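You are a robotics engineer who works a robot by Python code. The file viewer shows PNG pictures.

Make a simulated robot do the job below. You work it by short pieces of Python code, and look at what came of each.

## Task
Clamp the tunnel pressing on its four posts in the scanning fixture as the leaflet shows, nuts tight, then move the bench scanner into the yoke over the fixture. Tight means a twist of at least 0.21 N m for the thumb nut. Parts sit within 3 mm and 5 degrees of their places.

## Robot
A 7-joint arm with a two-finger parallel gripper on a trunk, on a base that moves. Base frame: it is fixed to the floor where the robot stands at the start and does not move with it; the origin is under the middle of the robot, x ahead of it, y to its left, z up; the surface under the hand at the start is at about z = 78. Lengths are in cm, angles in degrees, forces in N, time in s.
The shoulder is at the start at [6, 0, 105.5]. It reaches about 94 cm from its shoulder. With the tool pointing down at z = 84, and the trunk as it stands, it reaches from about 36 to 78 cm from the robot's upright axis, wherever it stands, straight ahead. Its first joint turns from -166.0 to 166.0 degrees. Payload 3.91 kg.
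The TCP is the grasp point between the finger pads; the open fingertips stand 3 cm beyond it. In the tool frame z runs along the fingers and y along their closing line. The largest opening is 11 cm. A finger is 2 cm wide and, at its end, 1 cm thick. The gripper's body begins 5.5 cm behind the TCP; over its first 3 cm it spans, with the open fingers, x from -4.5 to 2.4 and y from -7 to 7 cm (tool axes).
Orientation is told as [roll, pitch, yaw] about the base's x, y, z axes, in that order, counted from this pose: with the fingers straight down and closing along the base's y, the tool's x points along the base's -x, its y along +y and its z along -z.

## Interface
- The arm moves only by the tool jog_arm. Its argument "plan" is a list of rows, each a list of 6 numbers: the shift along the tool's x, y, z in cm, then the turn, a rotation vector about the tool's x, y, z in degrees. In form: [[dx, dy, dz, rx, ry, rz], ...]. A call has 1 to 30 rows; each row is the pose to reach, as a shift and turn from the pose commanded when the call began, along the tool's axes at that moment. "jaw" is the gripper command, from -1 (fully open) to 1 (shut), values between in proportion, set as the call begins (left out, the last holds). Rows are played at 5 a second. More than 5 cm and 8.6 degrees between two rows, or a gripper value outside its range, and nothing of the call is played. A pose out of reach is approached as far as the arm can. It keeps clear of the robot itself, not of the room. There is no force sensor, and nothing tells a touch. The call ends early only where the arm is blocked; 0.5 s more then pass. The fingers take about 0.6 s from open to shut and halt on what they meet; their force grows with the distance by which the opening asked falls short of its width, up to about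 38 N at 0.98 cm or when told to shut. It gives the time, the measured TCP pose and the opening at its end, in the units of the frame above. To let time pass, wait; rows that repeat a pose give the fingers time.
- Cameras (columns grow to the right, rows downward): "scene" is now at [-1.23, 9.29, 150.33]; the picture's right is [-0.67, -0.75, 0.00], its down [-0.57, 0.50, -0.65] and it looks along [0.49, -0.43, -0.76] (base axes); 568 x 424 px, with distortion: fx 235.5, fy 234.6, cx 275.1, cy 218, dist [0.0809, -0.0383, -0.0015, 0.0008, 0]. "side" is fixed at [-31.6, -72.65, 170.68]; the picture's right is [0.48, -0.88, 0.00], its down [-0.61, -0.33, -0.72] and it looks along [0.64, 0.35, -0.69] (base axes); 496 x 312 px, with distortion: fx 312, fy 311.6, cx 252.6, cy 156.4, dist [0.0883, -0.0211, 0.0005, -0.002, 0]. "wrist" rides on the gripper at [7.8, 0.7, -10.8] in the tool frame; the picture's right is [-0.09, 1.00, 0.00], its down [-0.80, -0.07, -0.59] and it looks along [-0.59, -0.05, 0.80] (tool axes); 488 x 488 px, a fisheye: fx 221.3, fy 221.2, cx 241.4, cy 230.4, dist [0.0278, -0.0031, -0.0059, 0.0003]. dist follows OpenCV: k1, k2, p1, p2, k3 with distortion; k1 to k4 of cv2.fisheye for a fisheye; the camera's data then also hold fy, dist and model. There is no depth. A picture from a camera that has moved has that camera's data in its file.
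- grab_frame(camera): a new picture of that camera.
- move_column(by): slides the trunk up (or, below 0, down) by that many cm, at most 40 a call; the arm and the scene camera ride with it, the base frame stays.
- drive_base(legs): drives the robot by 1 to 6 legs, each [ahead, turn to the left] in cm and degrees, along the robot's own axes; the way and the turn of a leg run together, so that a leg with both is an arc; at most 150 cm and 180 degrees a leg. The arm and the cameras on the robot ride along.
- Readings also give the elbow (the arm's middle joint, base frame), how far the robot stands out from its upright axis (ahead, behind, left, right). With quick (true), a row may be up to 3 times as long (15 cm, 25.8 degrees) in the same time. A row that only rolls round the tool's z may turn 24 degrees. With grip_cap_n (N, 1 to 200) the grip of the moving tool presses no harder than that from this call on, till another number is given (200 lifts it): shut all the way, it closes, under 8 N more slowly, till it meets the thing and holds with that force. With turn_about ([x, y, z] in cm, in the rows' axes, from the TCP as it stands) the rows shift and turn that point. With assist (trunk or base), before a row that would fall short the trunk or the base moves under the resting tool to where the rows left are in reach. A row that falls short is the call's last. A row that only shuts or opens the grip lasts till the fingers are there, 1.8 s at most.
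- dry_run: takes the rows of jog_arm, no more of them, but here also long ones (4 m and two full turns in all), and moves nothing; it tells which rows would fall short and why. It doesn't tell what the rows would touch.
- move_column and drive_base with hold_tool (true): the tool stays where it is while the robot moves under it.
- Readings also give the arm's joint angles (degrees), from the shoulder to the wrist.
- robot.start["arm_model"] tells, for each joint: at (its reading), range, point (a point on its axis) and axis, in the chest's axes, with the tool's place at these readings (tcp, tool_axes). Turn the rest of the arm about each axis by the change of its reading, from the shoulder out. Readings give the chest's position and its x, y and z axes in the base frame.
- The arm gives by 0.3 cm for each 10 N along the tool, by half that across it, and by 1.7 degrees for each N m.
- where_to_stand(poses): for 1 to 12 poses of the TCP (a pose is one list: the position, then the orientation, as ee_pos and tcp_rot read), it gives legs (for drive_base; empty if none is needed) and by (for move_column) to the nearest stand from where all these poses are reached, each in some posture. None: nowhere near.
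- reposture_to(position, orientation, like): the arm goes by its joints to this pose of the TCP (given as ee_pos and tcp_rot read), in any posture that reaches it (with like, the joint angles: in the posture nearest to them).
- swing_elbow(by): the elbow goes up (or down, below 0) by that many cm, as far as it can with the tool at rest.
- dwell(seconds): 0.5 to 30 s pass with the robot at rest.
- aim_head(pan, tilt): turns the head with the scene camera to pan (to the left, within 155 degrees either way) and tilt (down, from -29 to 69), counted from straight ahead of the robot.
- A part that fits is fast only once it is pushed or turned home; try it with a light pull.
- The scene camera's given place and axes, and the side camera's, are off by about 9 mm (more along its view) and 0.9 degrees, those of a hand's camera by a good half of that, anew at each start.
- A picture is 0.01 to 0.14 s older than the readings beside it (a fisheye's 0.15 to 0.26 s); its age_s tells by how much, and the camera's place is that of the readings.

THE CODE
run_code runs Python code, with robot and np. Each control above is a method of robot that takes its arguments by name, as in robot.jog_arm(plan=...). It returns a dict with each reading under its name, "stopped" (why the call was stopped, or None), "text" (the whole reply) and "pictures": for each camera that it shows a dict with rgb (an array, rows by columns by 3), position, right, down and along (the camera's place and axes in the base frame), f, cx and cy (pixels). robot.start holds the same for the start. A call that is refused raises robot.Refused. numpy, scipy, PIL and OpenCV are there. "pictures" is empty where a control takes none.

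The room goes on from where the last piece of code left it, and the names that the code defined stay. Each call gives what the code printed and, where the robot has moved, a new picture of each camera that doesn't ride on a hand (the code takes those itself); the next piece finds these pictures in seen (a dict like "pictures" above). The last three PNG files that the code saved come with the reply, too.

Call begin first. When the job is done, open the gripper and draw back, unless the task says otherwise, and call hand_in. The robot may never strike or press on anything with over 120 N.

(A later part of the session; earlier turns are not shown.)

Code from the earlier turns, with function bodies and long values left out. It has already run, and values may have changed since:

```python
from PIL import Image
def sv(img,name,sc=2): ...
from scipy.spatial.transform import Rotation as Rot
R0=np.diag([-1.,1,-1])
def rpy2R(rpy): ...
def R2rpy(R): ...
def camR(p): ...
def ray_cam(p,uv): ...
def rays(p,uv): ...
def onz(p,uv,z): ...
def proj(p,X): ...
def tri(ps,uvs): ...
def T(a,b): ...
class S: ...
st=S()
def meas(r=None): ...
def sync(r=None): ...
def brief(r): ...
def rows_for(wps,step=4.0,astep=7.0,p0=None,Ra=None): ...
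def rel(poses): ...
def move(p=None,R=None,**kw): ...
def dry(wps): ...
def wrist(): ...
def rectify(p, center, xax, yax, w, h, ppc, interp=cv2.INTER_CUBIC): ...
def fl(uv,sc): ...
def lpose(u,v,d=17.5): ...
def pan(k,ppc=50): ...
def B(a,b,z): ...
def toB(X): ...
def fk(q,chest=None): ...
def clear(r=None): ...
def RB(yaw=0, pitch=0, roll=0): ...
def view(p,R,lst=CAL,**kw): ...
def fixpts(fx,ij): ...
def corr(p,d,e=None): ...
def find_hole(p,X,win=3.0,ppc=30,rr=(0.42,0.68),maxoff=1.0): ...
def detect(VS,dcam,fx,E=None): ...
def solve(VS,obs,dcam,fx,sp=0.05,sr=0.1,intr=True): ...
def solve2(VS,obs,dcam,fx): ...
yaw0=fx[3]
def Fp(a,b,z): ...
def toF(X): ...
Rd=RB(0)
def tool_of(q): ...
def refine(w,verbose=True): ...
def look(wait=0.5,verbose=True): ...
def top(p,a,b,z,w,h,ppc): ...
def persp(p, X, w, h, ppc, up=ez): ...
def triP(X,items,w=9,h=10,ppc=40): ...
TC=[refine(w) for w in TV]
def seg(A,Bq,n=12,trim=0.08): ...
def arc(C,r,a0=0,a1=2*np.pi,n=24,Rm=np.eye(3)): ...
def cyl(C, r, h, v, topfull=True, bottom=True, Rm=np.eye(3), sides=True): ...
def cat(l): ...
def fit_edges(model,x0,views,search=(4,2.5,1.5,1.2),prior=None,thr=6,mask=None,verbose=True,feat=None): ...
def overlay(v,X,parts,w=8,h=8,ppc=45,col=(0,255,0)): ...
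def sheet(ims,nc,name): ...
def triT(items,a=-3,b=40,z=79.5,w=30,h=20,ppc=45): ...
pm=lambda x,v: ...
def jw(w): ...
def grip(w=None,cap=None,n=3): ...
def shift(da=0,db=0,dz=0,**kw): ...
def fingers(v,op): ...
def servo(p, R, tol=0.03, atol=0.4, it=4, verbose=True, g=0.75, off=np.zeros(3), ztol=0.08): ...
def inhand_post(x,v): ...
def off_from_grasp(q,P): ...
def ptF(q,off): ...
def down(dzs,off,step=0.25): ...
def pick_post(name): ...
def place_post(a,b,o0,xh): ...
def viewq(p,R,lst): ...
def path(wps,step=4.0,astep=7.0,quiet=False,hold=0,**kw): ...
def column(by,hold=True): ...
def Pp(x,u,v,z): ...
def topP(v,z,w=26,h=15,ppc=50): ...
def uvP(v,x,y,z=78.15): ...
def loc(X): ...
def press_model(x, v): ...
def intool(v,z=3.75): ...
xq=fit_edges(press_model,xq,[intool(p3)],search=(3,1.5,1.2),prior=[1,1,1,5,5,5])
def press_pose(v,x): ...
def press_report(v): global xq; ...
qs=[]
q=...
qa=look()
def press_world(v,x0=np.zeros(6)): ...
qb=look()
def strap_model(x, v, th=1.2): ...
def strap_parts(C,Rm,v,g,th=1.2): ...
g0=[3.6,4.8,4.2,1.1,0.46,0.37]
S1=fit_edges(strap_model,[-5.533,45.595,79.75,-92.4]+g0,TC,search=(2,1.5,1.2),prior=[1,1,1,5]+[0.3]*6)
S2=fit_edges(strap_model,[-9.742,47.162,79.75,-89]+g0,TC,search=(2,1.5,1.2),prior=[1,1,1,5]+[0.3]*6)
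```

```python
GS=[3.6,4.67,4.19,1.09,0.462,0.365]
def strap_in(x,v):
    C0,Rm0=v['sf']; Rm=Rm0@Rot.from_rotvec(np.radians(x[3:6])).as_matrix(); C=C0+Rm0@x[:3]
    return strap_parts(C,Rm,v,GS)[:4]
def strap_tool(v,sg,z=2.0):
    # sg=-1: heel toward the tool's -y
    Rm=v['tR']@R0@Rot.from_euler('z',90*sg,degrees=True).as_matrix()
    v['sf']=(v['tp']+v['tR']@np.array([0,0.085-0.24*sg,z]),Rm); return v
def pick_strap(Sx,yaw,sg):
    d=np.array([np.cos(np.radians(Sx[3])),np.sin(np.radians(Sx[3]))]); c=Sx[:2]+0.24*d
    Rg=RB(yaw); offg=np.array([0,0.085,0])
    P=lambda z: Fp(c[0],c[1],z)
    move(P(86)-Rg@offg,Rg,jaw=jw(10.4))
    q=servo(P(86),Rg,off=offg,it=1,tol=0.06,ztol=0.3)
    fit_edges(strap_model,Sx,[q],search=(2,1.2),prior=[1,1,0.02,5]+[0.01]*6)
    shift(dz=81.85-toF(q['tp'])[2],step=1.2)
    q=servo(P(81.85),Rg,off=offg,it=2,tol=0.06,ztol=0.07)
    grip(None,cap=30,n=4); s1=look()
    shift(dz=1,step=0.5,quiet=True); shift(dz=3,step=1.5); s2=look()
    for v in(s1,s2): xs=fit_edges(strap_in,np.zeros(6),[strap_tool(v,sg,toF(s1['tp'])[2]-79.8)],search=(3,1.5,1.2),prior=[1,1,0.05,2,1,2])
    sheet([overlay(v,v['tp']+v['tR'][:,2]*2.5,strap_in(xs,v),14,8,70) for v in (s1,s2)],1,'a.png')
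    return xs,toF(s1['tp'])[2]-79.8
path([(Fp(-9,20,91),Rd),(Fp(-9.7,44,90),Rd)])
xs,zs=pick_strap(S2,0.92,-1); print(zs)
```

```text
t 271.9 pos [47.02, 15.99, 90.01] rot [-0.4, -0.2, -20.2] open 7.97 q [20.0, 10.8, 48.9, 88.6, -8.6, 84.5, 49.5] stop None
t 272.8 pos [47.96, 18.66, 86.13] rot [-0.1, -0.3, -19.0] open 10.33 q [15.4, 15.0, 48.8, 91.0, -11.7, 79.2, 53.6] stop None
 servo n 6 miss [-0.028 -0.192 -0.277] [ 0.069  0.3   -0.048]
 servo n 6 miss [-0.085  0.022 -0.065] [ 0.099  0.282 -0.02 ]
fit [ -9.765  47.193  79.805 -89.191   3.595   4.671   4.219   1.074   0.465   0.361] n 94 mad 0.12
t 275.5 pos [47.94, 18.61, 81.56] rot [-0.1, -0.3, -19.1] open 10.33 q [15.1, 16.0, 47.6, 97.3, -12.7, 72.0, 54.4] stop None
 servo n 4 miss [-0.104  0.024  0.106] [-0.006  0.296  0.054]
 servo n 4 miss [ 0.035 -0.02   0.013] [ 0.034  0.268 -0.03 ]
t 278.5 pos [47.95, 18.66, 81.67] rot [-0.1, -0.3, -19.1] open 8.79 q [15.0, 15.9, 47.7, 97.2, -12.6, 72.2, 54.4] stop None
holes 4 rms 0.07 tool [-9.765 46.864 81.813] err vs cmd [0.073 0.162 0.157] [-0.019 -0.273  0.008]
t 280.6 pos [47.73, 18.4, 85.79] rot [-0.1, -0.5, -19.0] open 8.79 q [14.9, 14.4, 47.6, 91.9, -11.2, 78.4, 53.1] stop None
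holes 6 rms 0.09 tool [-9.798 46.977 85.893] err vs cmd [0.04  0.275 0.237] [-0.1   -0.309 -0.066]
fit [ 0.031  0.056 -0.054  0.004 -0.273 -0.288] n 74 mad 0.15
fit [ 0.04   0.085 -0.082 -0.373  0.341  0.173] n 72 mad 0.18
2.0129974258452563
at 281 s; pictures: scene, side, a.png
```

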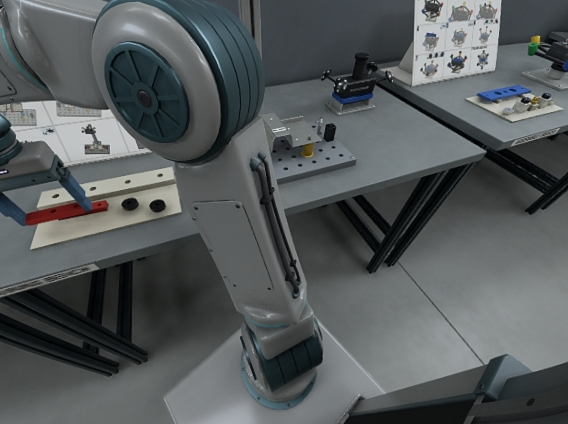

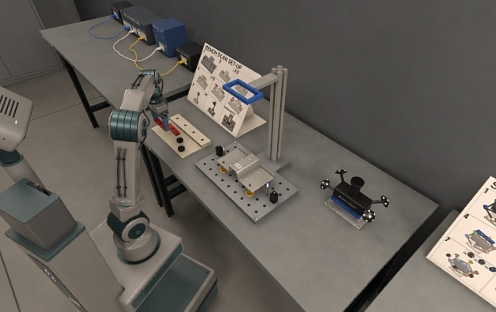

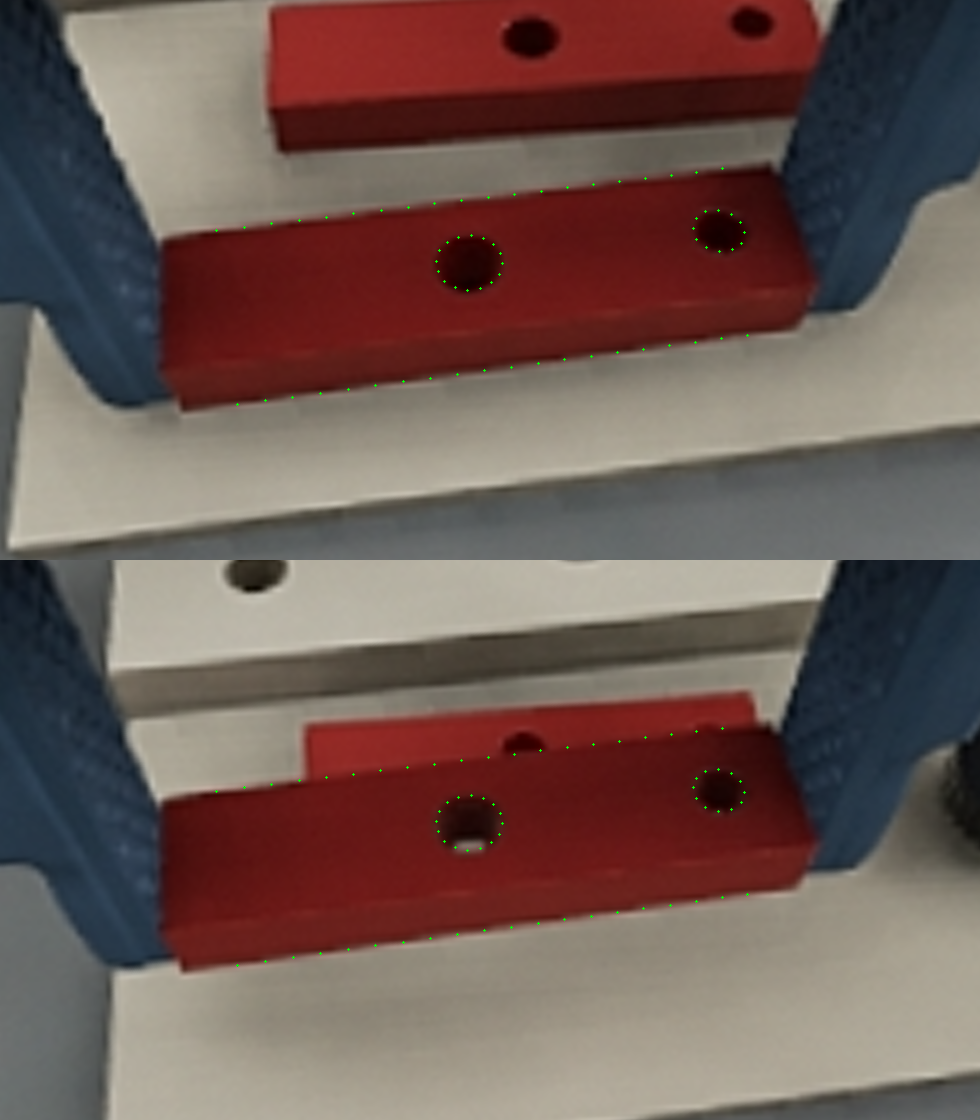

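```python
def strap_off(xs,sg,z):
    v={'tp':np.zeros(3),'tR':np.eye(3)}; C0,Rm0=strap_tool(v,sg,z)['sf']
    return C0+Rm0@xs[:3], C0+Rm0@(xs[:3]+np.array([3.6,3.6*np.radians(xs[5]),0]))
xs_=np.array([0.035,0.035,-0.02,0,0,0])
oh,oh2=strap_off(xs_,-1,zs); print(oh,oh2)
path([(Fp(-9.5,40,91),Rd),(Fp(-9,-13.3,91),Rd),(Fp(0,-13.35,90.8),Rd)]); print(clear())
q=servo(Fp(0,-13,88.55),Rd,off=oh,it=5,ztol=0.12)
xs2=fit_edges(strap_in,xs_,[strap_tool(q,-1,zs)],search=(2,1.2),prior=[1,1,0.02,2,1,2])
print(ptF(q,oh),ptF(q,oh2))
Image.fromarray(overlay(q,Fp(0,-13.5,86.5),strap_in(xs2,q)+cyl(Fp(0,-13,86.95),0.4,7,q)+cyl(Fp(0,-16.6,84.8),0.3,0.7,q),16,14,70)).save('a.png')
```

```text
[-0.035  0.29   2.033] [-0.035 -3.31   2.033]
t 285.5 pos [36.53, -41.31, 91.03] rot [0.1, -0.1, -20.1] open 8.79 q [56.3, 19.6, 4.1, 70.9, -1.3, 89.4, -32.4] stop None
[18.3  7.4  9.2]
 servo n 9 miss [-0.062  0.016 -0.408] [-0.14   0.144  0.104]
 servo n 9 miss [-0.005  0.033 -0.102] [-0.06   0.104  0.102]
 servo n 9 miss [-0.008  0.04  -0.067] [-0.069  0.1    0.109]
 servo n 9 miss [-0.017  0.053 -0.029] [-0.096  0.089  0.115]
 servo n 9 miss [0.083 0.017 0.082] [-0.038  0.152  0.132]
 servo n 9 miss [ 0.027 -0.075  0.017] [-0.04   0.111  0.119]
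fit [ 0.024  0.048 -0.026 -0.292 -0.281 -0.507] n 72 mad 0.17
[ -0.027 -12.925  88.533] [ -0.035 -16.525  88.53 ]
at 291 s; pictures: scene, side, a.png
```

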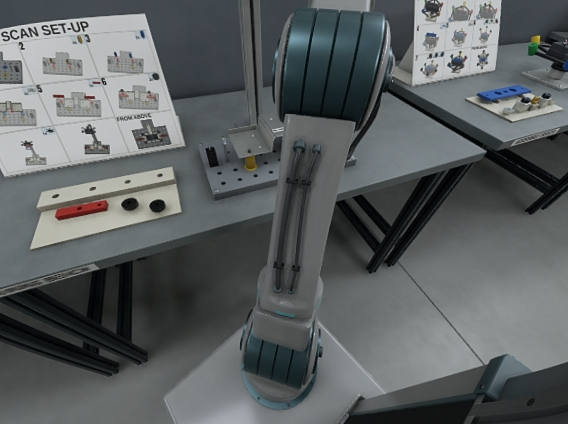

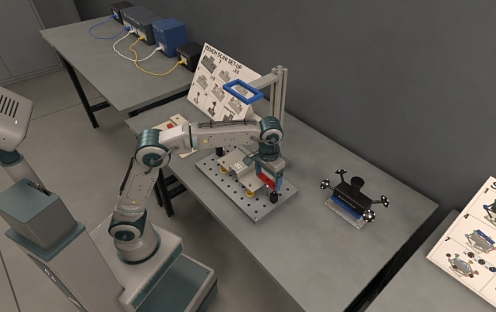

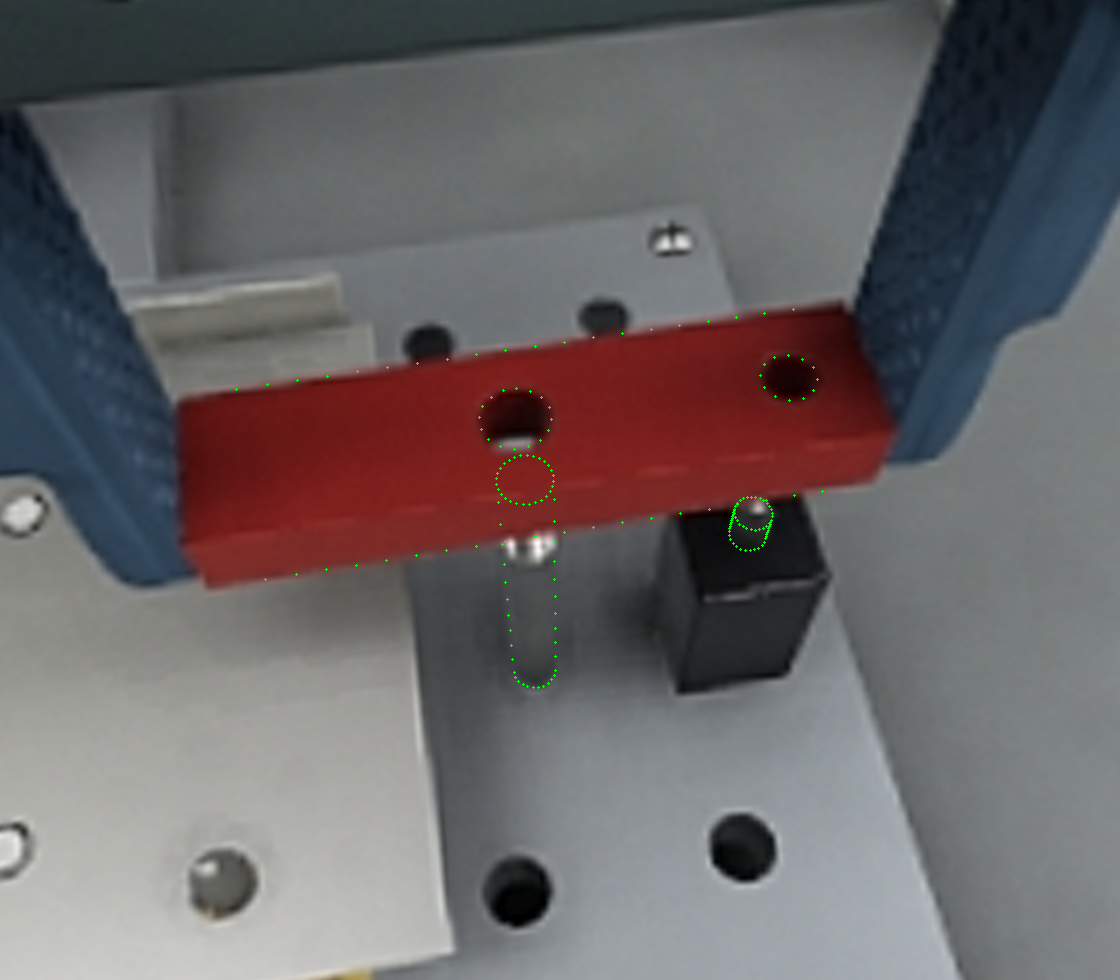

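```python
def down2(dzs,off,tgt,q,g=0.5,step=0.25,lim=0.3,corr_n=99):
    out=[]; base=(q['tp']-st.p)[2]
    for i,dz in enumerate(dzs):
        e=np.array(tgt)-ptF(q,off)[:2]
        if i>=corr_n: e*=0
        r=shift(g*e[0],g*e[1],dz,step=step,quiet=True); q=look(verbose=False); out.append(q)
        print('n',q['n'],'pt',ptF(q,off),'err',toB(q['tp']-st.p),'ang',toB(np.degrees(Rot.from_matrix(q['tR']@st.R.T).as_rotvec())),'open',st.last['opening'],r['stopped'])
        if r['stopped'] or (q['tp']-st.p)[2]-base>lim: print('resists'); break
    return out
qs=down2([-0.2,-0.25,-0.25,-0.5,-0.6,-0.5,-0.4,-0.3,-0.25],oh,(0,-13),q,corr_n=3)
sheet([persp(v,Fp(0,-14,85.5),11,8,40)[0] for v in qs],3,'a.png')
```

```text
n 9 pt [ -0.014 -12.947  88.372] err [-0.061  0.029  0.198] ang [ 0.049 -0.167 -0.107] open 8.79 None
n 11 pt [  0.059 -12.987  88.075] err [0.006 0.015 0.15 ] ang [ 0.067 -0.138 -0.063] open 8.79 None
n 11 pt [  0.019 -13.095  87.853] err [-0.005 -0.086  0.178] ang [ 0.075 -0.158 -0.085] open 8.79 None
n 11 pt [  0.029 -13.109  87.376] err [ 0.004 -0.101  0.202] ang [ 0.077 -0.152 -0.111] open 8.79 None
n 11 pt [  0.007 -13.054  86.716] err [-0.017 -0.046  0.142] ang [ 0.094 -0.161 -0.087] open 8.79 None
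n 11 pt [  0.017 -13.068  86.199] err [-0.009 -0.061  0.124] ang [ 0.085 -0.21  -0.095] open 8.79 None
n 11 pt [ -0.009 -13.055  85.816] err [-0.034 -0.047  0.141] ang [ 0.088 -0.185 -0.084] open 8.79 None
n 11 pt [ -0.001 -13.064  85.578] err [-0.027 -0.056  0.203] ang [ 0.065 -0.182 -0.097] open 8.79 None
n 10 pt [ -0.004 -13.023  85.33 ] err [-0.028 -0.012  0.206] ang [-0.007 -0.162 -0.061] open 8.79 None
at 302 s; pictures: scene, side, a.png
```

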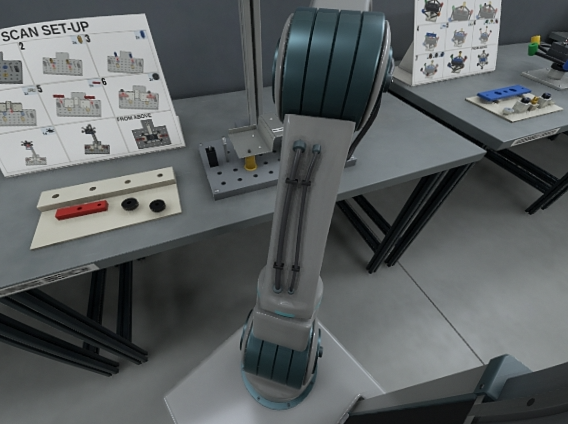

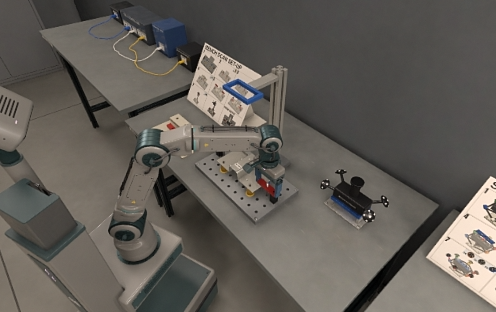

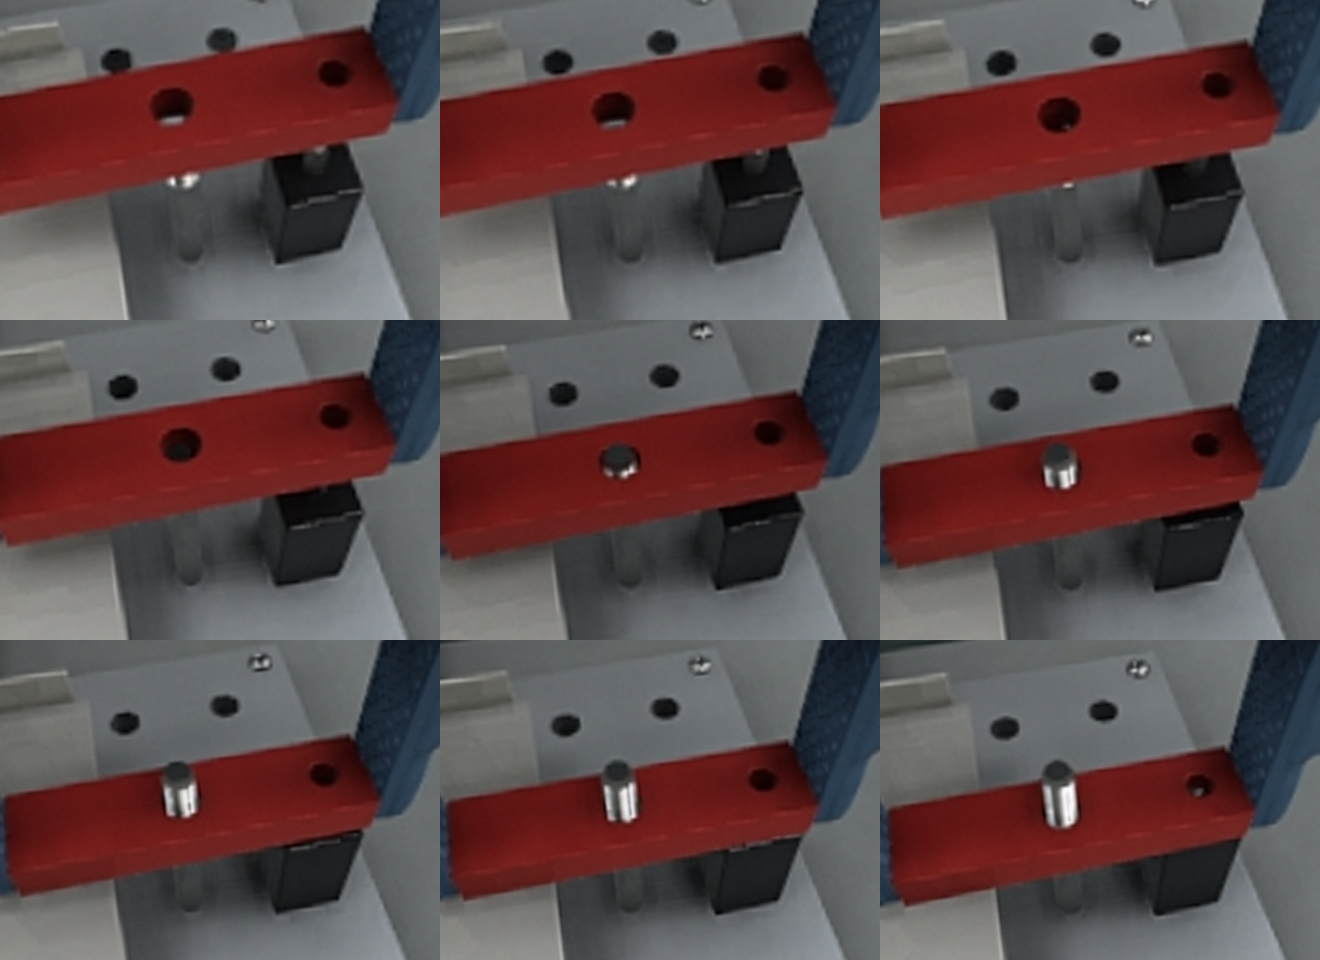

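```python
qs=down2([-0.15],oh,(0,-13),qs[-1],corr_n=0)
shift(dz=0.1,quiet=True); grip(10.4,n=4); shift(dz=3.6,step=1.2); qa=look()
SR=fit_edges(strap_model,[0,-13,85.35,-90]+GS,[qa],search=(2,1.2),prior=[1,1,0.1,5]+[0.01]*6)
Image.fromarray(persp(qa,Fp(0,-13,85.5),14,10,60)[0]).save('b.png')
path([(Fp(-9,-13,91),Rd),(Fp(-9,25,91),Rd),(Fp(-7,42,90),RB(90)),(Fp(-5.6,45.3,90),RB(177.5))])
xs,zs=pick_strap(S1,177.54,1); print(zs)
```

```text
n 10 pt [ -0.002 -13.019  85.327] err [-0.028 -0.002  0.354] ang [-0.177 -0.209 -0.075] open 8.79 None
t 304.1 pos [36.58, -41.19, 87.29] rot [-0.1, -0.3, -20.0] open 10.41 q [56.2, 19.1, 3.7, 77.8, -1.2, 82.9, -32.6] stop None
t 305.1 pos [36.46, -41.2, 90.97] rot [-0.1, -0.2, -20.0] open 10.41 q [56.0, 19.3, 3.5, 71.4, -1.1, 89.0, -32.7] stop None
holes 11 rms 0.10 tool [ -0.065 -13.31   90.944] err vs cmd [-0.048 -0.009  0.238] [-0.115 -0.233 -0.095]
fit [ -0.066 -12.999  85.418 -90.258   3.605   4.67    4.19    1.085   0.421   0.362] n 93 mad 0.14
t 314.2 pos [51.36, 15.68, 90.09] rot [0.2, 0.0, 157.4] open 10.41 q [25.3, 23.2, 63.5, 80.3, -20.7, 89.1, -120.8] stop None
t 315.0 pos [51.37, 16.04, 86.14] rot [0.1, 0.0, 157.7] open 10.41 q [26.0, 23.8, 62.9, 86.5, -21.4, 82.8, -120.2] stop None
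 servo n 1 miss [ 0.053 -0.09  -0.135] [ 0.2    0.065 -0.116]
 servo n 1 miss [-0.083  0.001 -0.023] [ 0.171  0.007 -0.035]
fit [ -5.504  45.502  79.792 -92.512   3.596   4.671   4.199   1.073   0.448   0.354] n 94 mad 0.16
t 317.8 pos [51.39, 15.64, 81.84] rot [0.2, 0.0, 157.6] open 10.41 q [26.3, 24.9, 61.8, 92.3, -22.5, 76.5, -119.0] stop None
 servo n 0 miss [ 0.163 -0.032 -0.035] [ 0.099  0.079 -0.151]
 servo n 0 miss [-0.276 -0.098 -0.013] [ 0.148  0.164 -0.092]
 servo n 0 miss [-0.     0.096 -0.043] [ 0.063  0.096 -0.074]
t 321.6 pos [51.37, 15.66, 81.81] rot [0.2, 0.0, 157.6] open 8.8 q [26.4, 24.9, 61.8, 92.4, -22.5, 76.5, -119.1] stop None
holes 0 rms -1.00 tool [-5.543 45.343 81.864] err vs cmd [0.047 0.087 0.174] [-0.087 -0.088  0.074]
t 323.8 pos [51.34, 15.67, 85.85] rot [0.2, 0.1, 157.8] open 8.8 q [26.2, 23.5, 62.4, 87.1, -21.1, 82.1, -120.6] stop None
holes 0 rms -1.00 tool [-5.669 45.277 85.781] err vs cmd [-0.08   0.021  0.091] [-0.327 -0.074  0.131]
fit [-0.018 -0.086 -0.119 -0.076 -0.558  0.262] n 74 mad 0.17
fit [-0.006 -0.134 -0.192 -0.124 -0.059 -0.079] n 72 mad 0.18
2.063728271473863
at 324 s; pictures: scene, side, b.png, a.png
```

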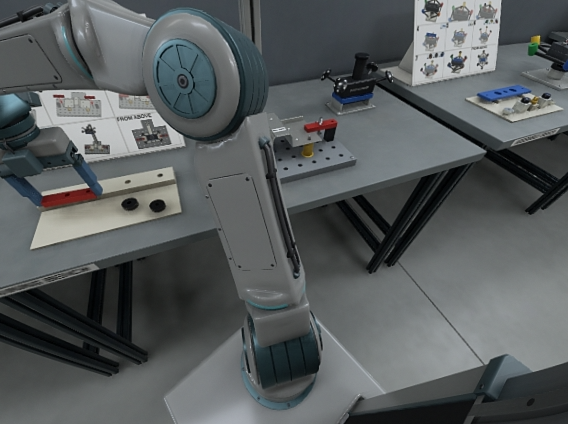

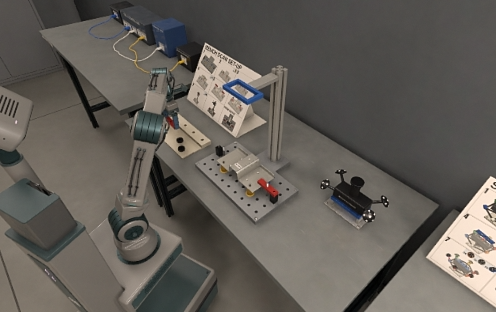

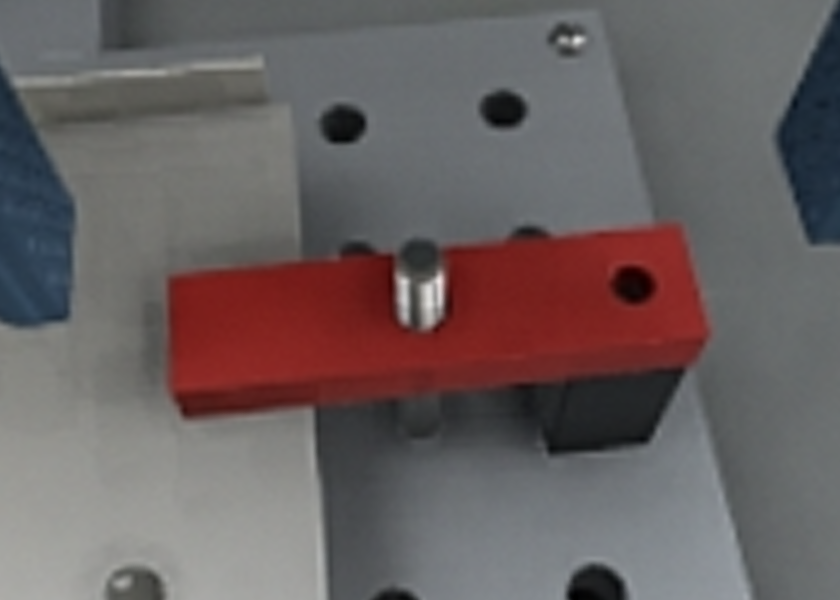

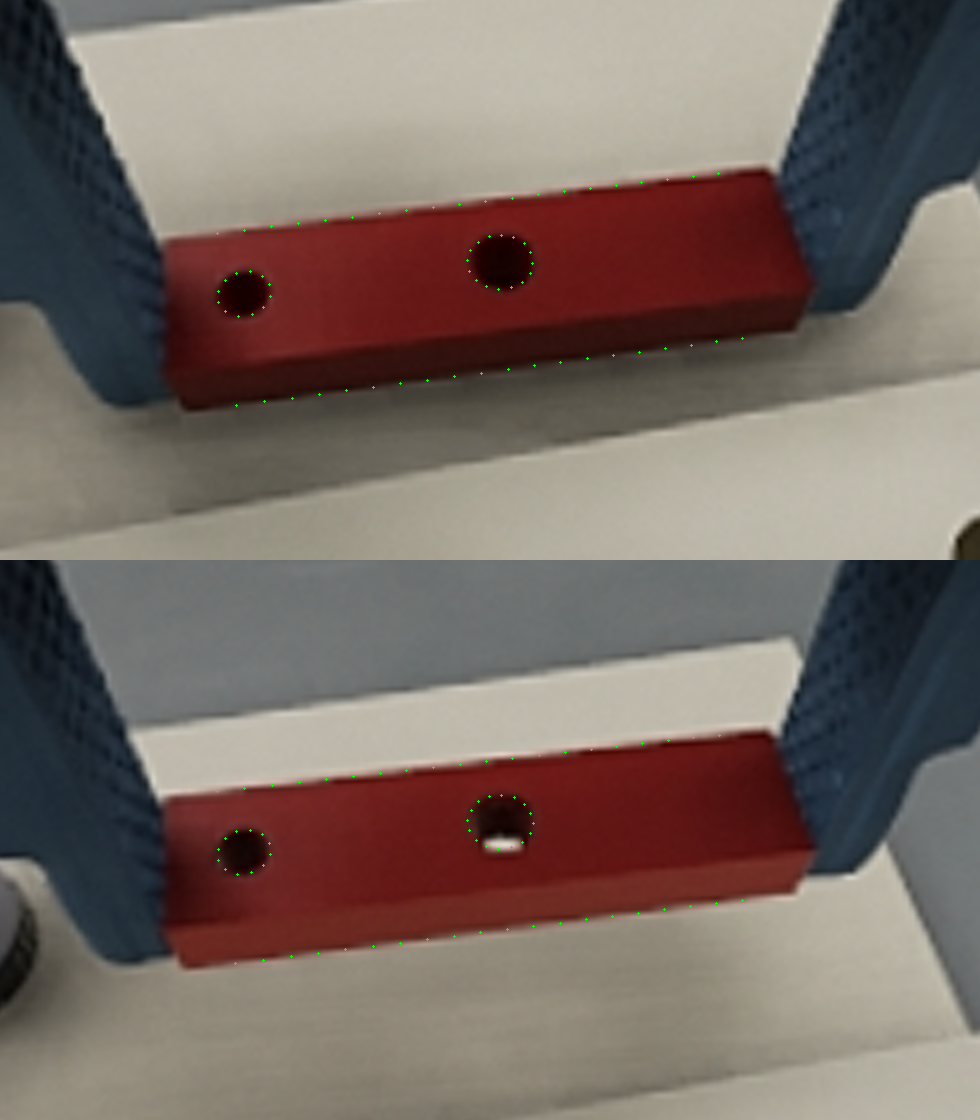

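```python
xs_=np.array([-0.012,-0.02,-0.02,0,0,0])
oh,oh2=strap_off(xs_,1,zs); print(oh,oh2)
path([(Fp(-6,44,91),RB(177.5)),(Fp(-7,36,91),RB(90)),(Fp(-7,26,91),Rd),(Fp(-7,13.15,91),Rd),(Fp(0,13.15,90.7),Rd)]); print(clear())
q=servo(Fp(0,13,88.6),Rd,off=oh,it=5,ztol=0.15,tol=0.04,g=0.6)
xs2=fit_edges(strap_in,xs_,[strap_tool(q,1,zs)],search=(2,1.2),prior=[1,1,0.01,2,1,2])
print(ptF(q,oh),ptF(q,oh2))
Image.fromarray(overlay(q,Fp(0,13.5,86.5),strap_in(xs2,q)+cyl(Fp(0,13,86.95),0.4,7,q)+cyl(Fp(0,16.6,84.8),0.3,0.7,q),16,14,70)).save('a.png')
```

```text
[-0.02  -0.167  2.084] [-0.02   3.433  2.084]
t 332.0 pos [45.68, -16.36, 90.91] rot [0.0, -0.1, -19.6] open 8.8 q [49.5, 6.5, 30.1, 89.8, -3.2, 84.4, 0.5] stop None
[22.5  9.4  9.7]
 servo n 10 miss [-0.047 -0.041 -0.168] [ 0.027  0.078 -0.165]
 servo n 10 miss [-0.032 -0.036 -0.072] [-0.01   0.193 -0.161]
 servo n 10 miss [ 0.015  0.051 -0.056] [-0.009  0.26  -0.177]
 servo n 10 miss [ 0.009  0.047 -0.036] [-0.035  0.246 -0.184]
 servo n 10 miss [ 0.01   0.044 -0.033] [-0.014  0.255 -0.183]
 servo n 10 miss [-0.05  -0.046  0.006] [-0.048  0.168 -0.194]
fit [-0.038 -0.031 -0.028  0.373  0.147 -0.009] n 72 mad 0.19
[ 0.05  13.046 88.594] [ 0.037 16.646 88.597]
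at 337 s; pictures: scene, side, a.png
```

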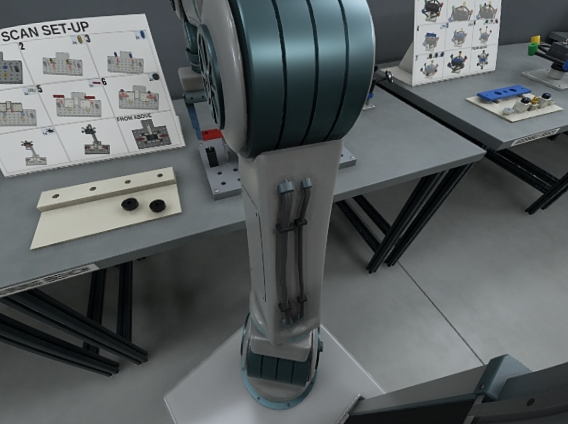

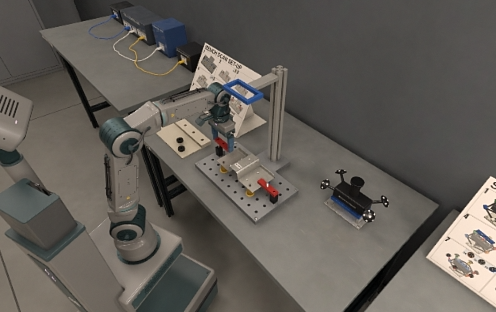

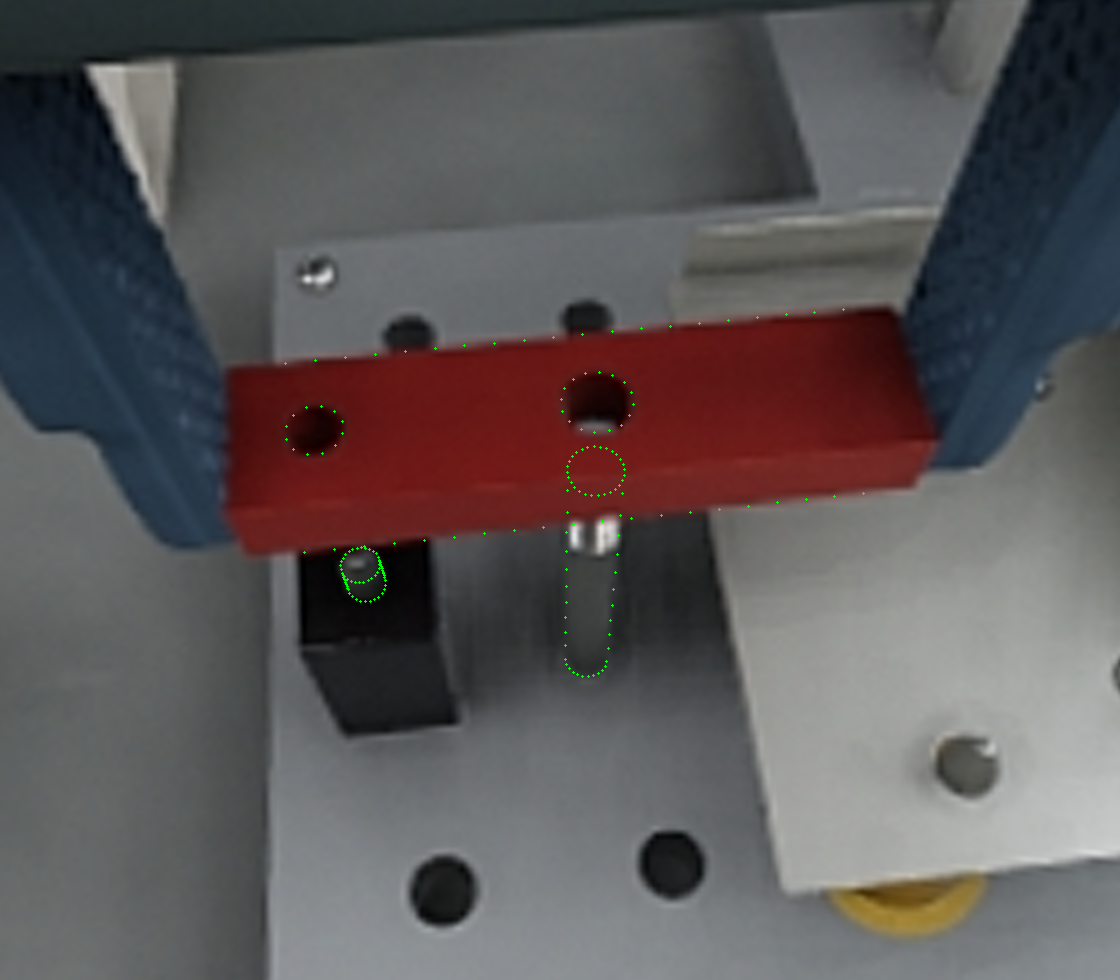

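```python
qs=down2([-0.25,-0.25,-0.3,-0.5,-0.6,-0.5,-0.4,-0.3,-0.25],oh,(0,13.01),q,corr_n=2,g=0.4)
sheet([persp(v,Fp(0,14,85.5),11,8,40)[0] for v in qs],3,'a.png')
```

```text
n 10 pt [ 0.051 13.023 88.312] err [0.075 0.015 0.164] ang [-0.004 -0.091  0.176] open 8.8 None
n 12 pt [-0.023 13.054 88.098] err [0.019 0.051 0.2  ] ang [ 0.023 -0.146  0.182] open 8.8 None
n 12 pt [-0.018 13.03  87.806] err [0.022 0.025 0.208] ang [ 0.059 -0.206  0.197] open 8.8 None
n 12 pt [ 0.002 13.031 87.295] err [0.042 0.026 0.198] ang [ 0.059 -0.201  0.185] open 8.8 None
n 12 pt [-0.013 13.004 86.693] err [0.028 0.    0.195] ang [ 0.036 -0.182  0.19 ] open 8.8 None
n 11 pt [ 0.019 13.002 86.159] err [ 0.064 -0.002  0.161] ang [ 0.027 -0.052  0.184] open 8.8 None
n 11 pt [ 0.001 13.006 85.784] err [0.042 0.001 0.186] ang [ 0.067 -0.169  0.195] open 8.8 None
n 11 pt [ 0.009 13.008 85.459] err [0.049 0.004 0.161] ang [ 0.022 -0.193  0.197] open 8.8 None
n 11 pt [ 0.01  13.012 85.4  ] err [0.049 0.001 0.353] ang [ 0.224 -0.225  0.157] open 8.8 None
at 349 s; pictures: scene, side, a.png
```

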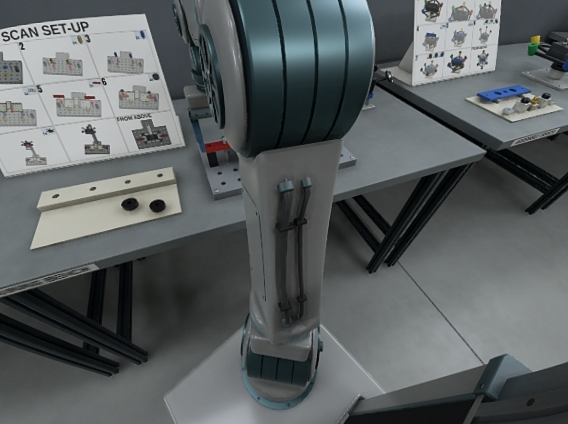

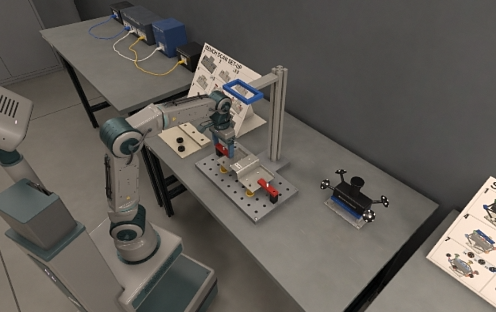

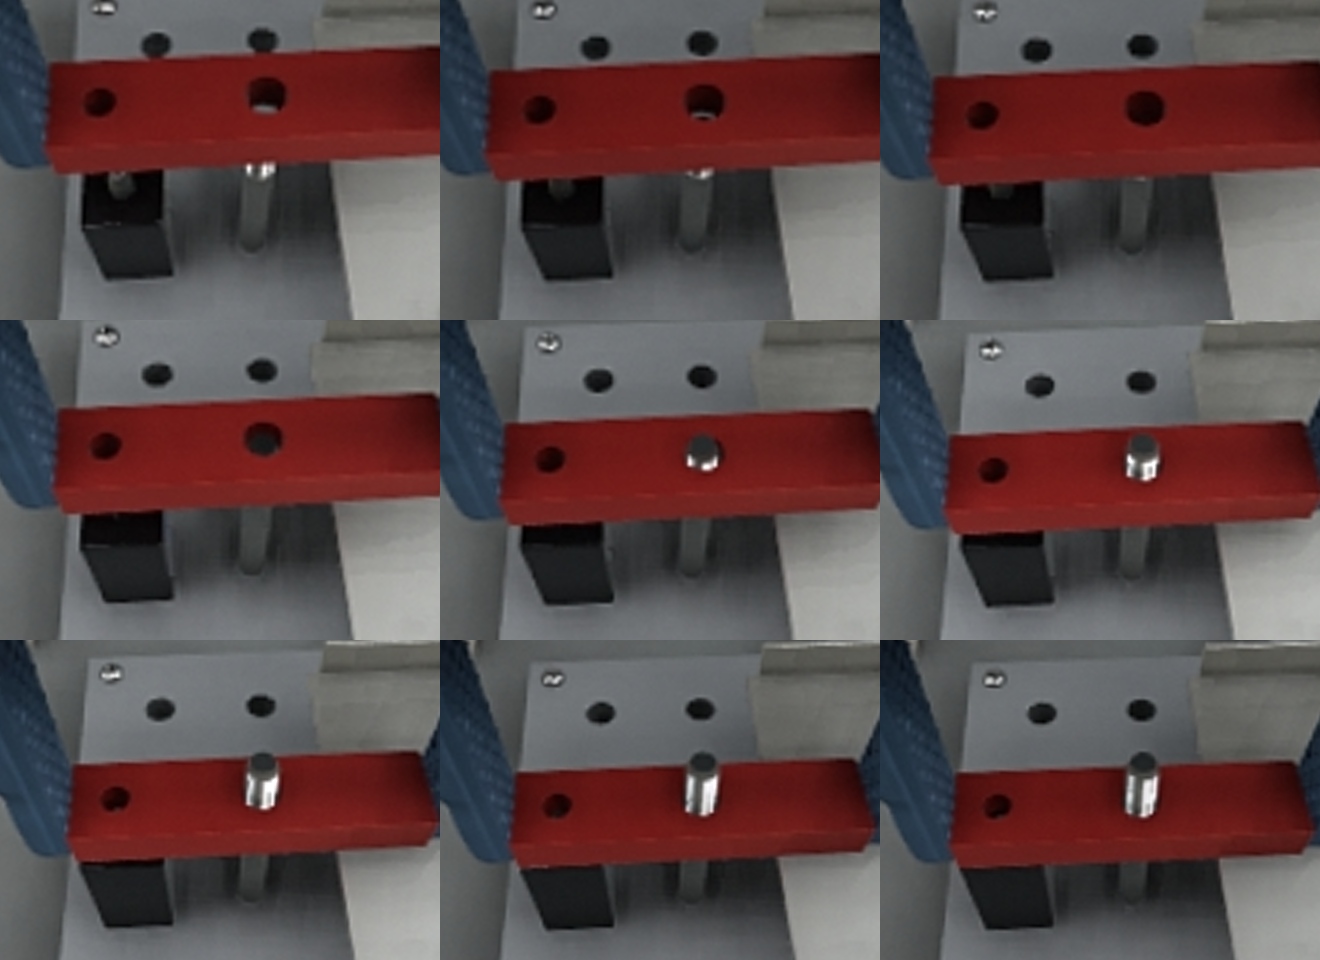

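```python
shift(dz=0.1,quiet=True); grip(10.4,n=4); shift(dz=3.5,step=1.2); qa=look()
SL=fit_edges(strap_model,[0,13,85.35,90]+GS,[qa],search=(2,1.2),prior=[1,1,0.1,5]+[0.01]*6)
Image.fromarray(persp(qa,Fp(0,13,85.5),14,10,60)[0]).save('b.png')
path([(Fp(-7,15,91),Rd),(Fp(-9,30,90),Rd)])
NV=[]
viewq(Fp(-6,33,85),Rd,NV)
viewq(Fp(-13,33,84),RB(0,-12),NV)
viewq(Fp(-7.3,33,88),Rd,NV)
def nut_model(x,v): 
    C=Fp(x[0],x[1],x[2]); return cyl(C,x[3],x[4],v)+[arc(C,x[5],n=12)]
NUT=[fit_edges(nut_model,[a,b,80.05,1.5,1.4,0.42],TC[:5]+NV,search=(2,1.5,1.2),prior=[1,1,1,.3,.3,.2]) for a,b in[(-7.139,29.9),(-7.5,36.16)]]
sheet([overlay(v,Fp(x[0],x[1],79.5),nut_model(x,v),5,5,90) for x in NUT for v in NV],3,'a.png')
```

```text
t 350.1 pos [45.55, -16.34, 87.31] rot [0.3, -0.1, -20.2] open 10.38 q [49.2, 6.6, 29.5, 95.3, -3.1, 78.8, 0.9] stop None
t 351.1 pos [45.54, -16.29, 90.92] rot [0.3, -0.1, -20.2] open 10.38 q [48.9, 6.3, 29.1, 89.8, -2.8, 84.5, 0.6] stop None
holes 12 rms 0.07 tool [-0.066 13.095 90.946] err vs cmd [ 0.002 -0.074  0.214] [ 0.216 -0.133 -0.338]
fit [ 0.024 13.012 85.377 89.911  3.597  4.679  4.19   1.086  0.457  0.35 ] n 93 mad 0.15
t 353.2 pos [42.94, 2.56, 90.13] rot [0.0, -0.2, -20.4] open 10.38 q [38.6, -4.2, 39.9, 100.8, 2.7, 82.2, 21.2] stop None
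holes 7 rms 0.06 tool [-5.901 33.096 85.125] err vs cmd [0.099 0.096 0.125] [ 0.168 -0.138 -0.311]
[34.5, 4.8, 43.2, 101.7, -3.3, 74.6, 29.8] [28.8 26.8 29.9]
holes 8 rms 0.05 tool [-12.883  33.1    84.173] err vs cmd [0.117 0.1   0.173] [ 0.137 -0.214  0.108]
[38.6, -15.9, 43.9, 118.9, 6.7, 61.5, 22.5] [41.1 33.6 33.6]
holes 9 rms 0.13 tool [-7.193 33.101 88.125] err vs cmd [0.107 0.101 0.125] [-0.198 -0.239 -0.184]
[39.8, 2.0, 48.3, 99.4, -1.8, 79.1, 28.7] [30.2 27.2 29.2]
fit [-7.149 29.934 80.087  1.509  0.919  0.416] n 383 mad 0.17
fit [-7.514 36.155 80.096  1.505  0.935  0.417] n 569 mad 0.18
at 357 s; pictures: scene, side, b.png, a.png
```

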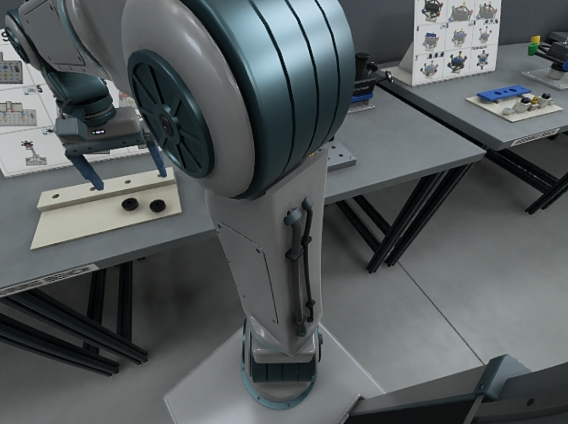

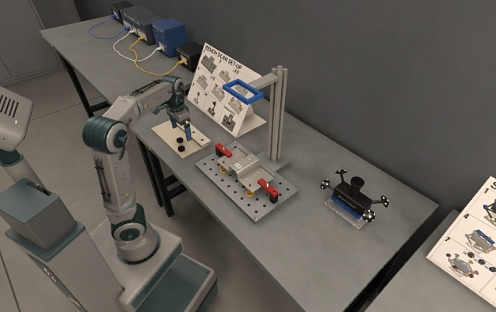

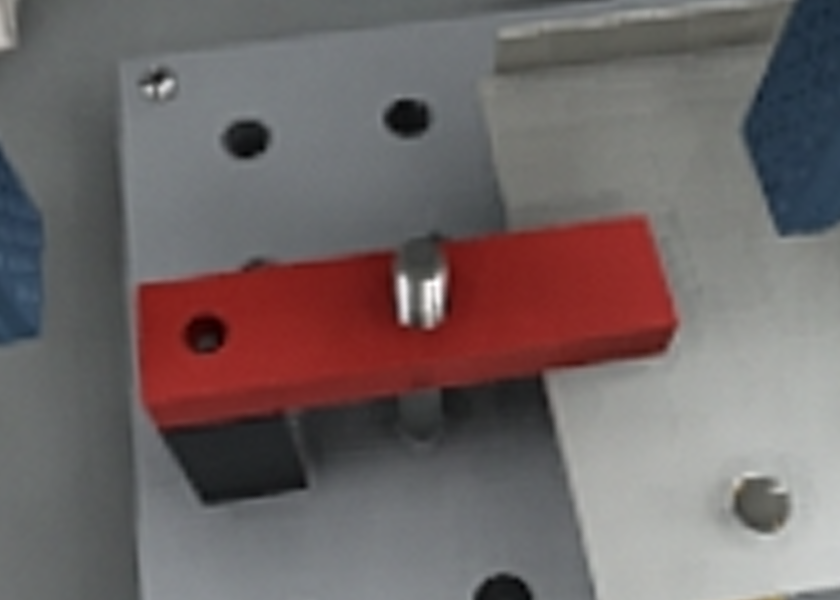

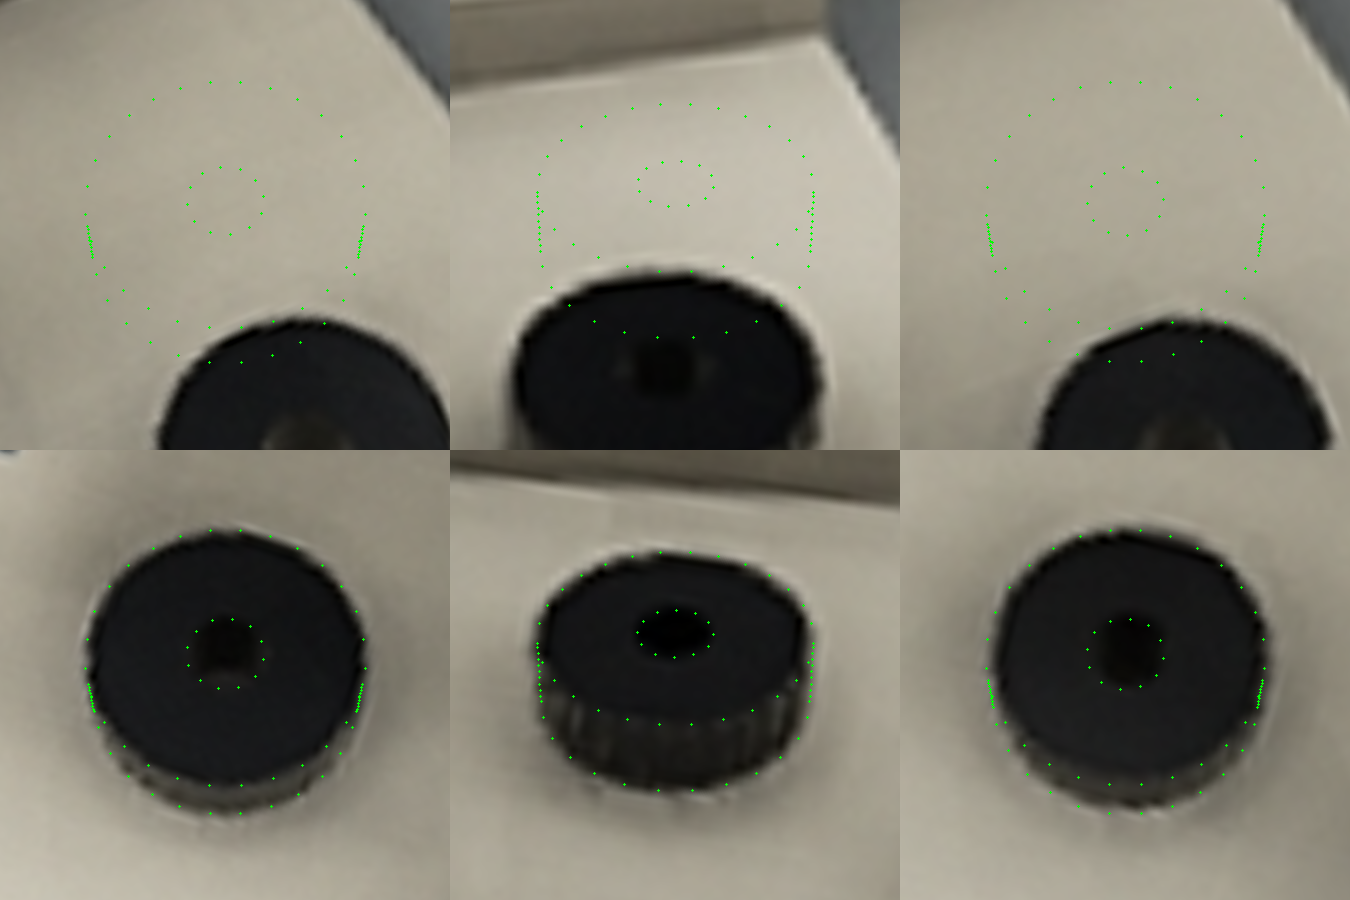

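```python
ims=[top(v,-8,33,80.08,13,11,27) for v in TC+NV[:1]]
sheet(ims,4,'a.png')
print([ (np.round(toF(v['tp']),1)) for v in TC])
Image.fromarray(top(NV[2],-8,33,80.08,16,14,60)).save('b.png')
```

```text
[array([-2. , 29.1, 92. ]), array([ 2.1, 36.1, 91. ]), array([ 2., 44., 91.]), array([-3., 50., 92.]), array([-6. , 42. , 88.8]), array([-2. , 40. , 92.1]), array([-2.1, 40.1, 92. ])]
at 357 s; pictures: a.png, b.png
```

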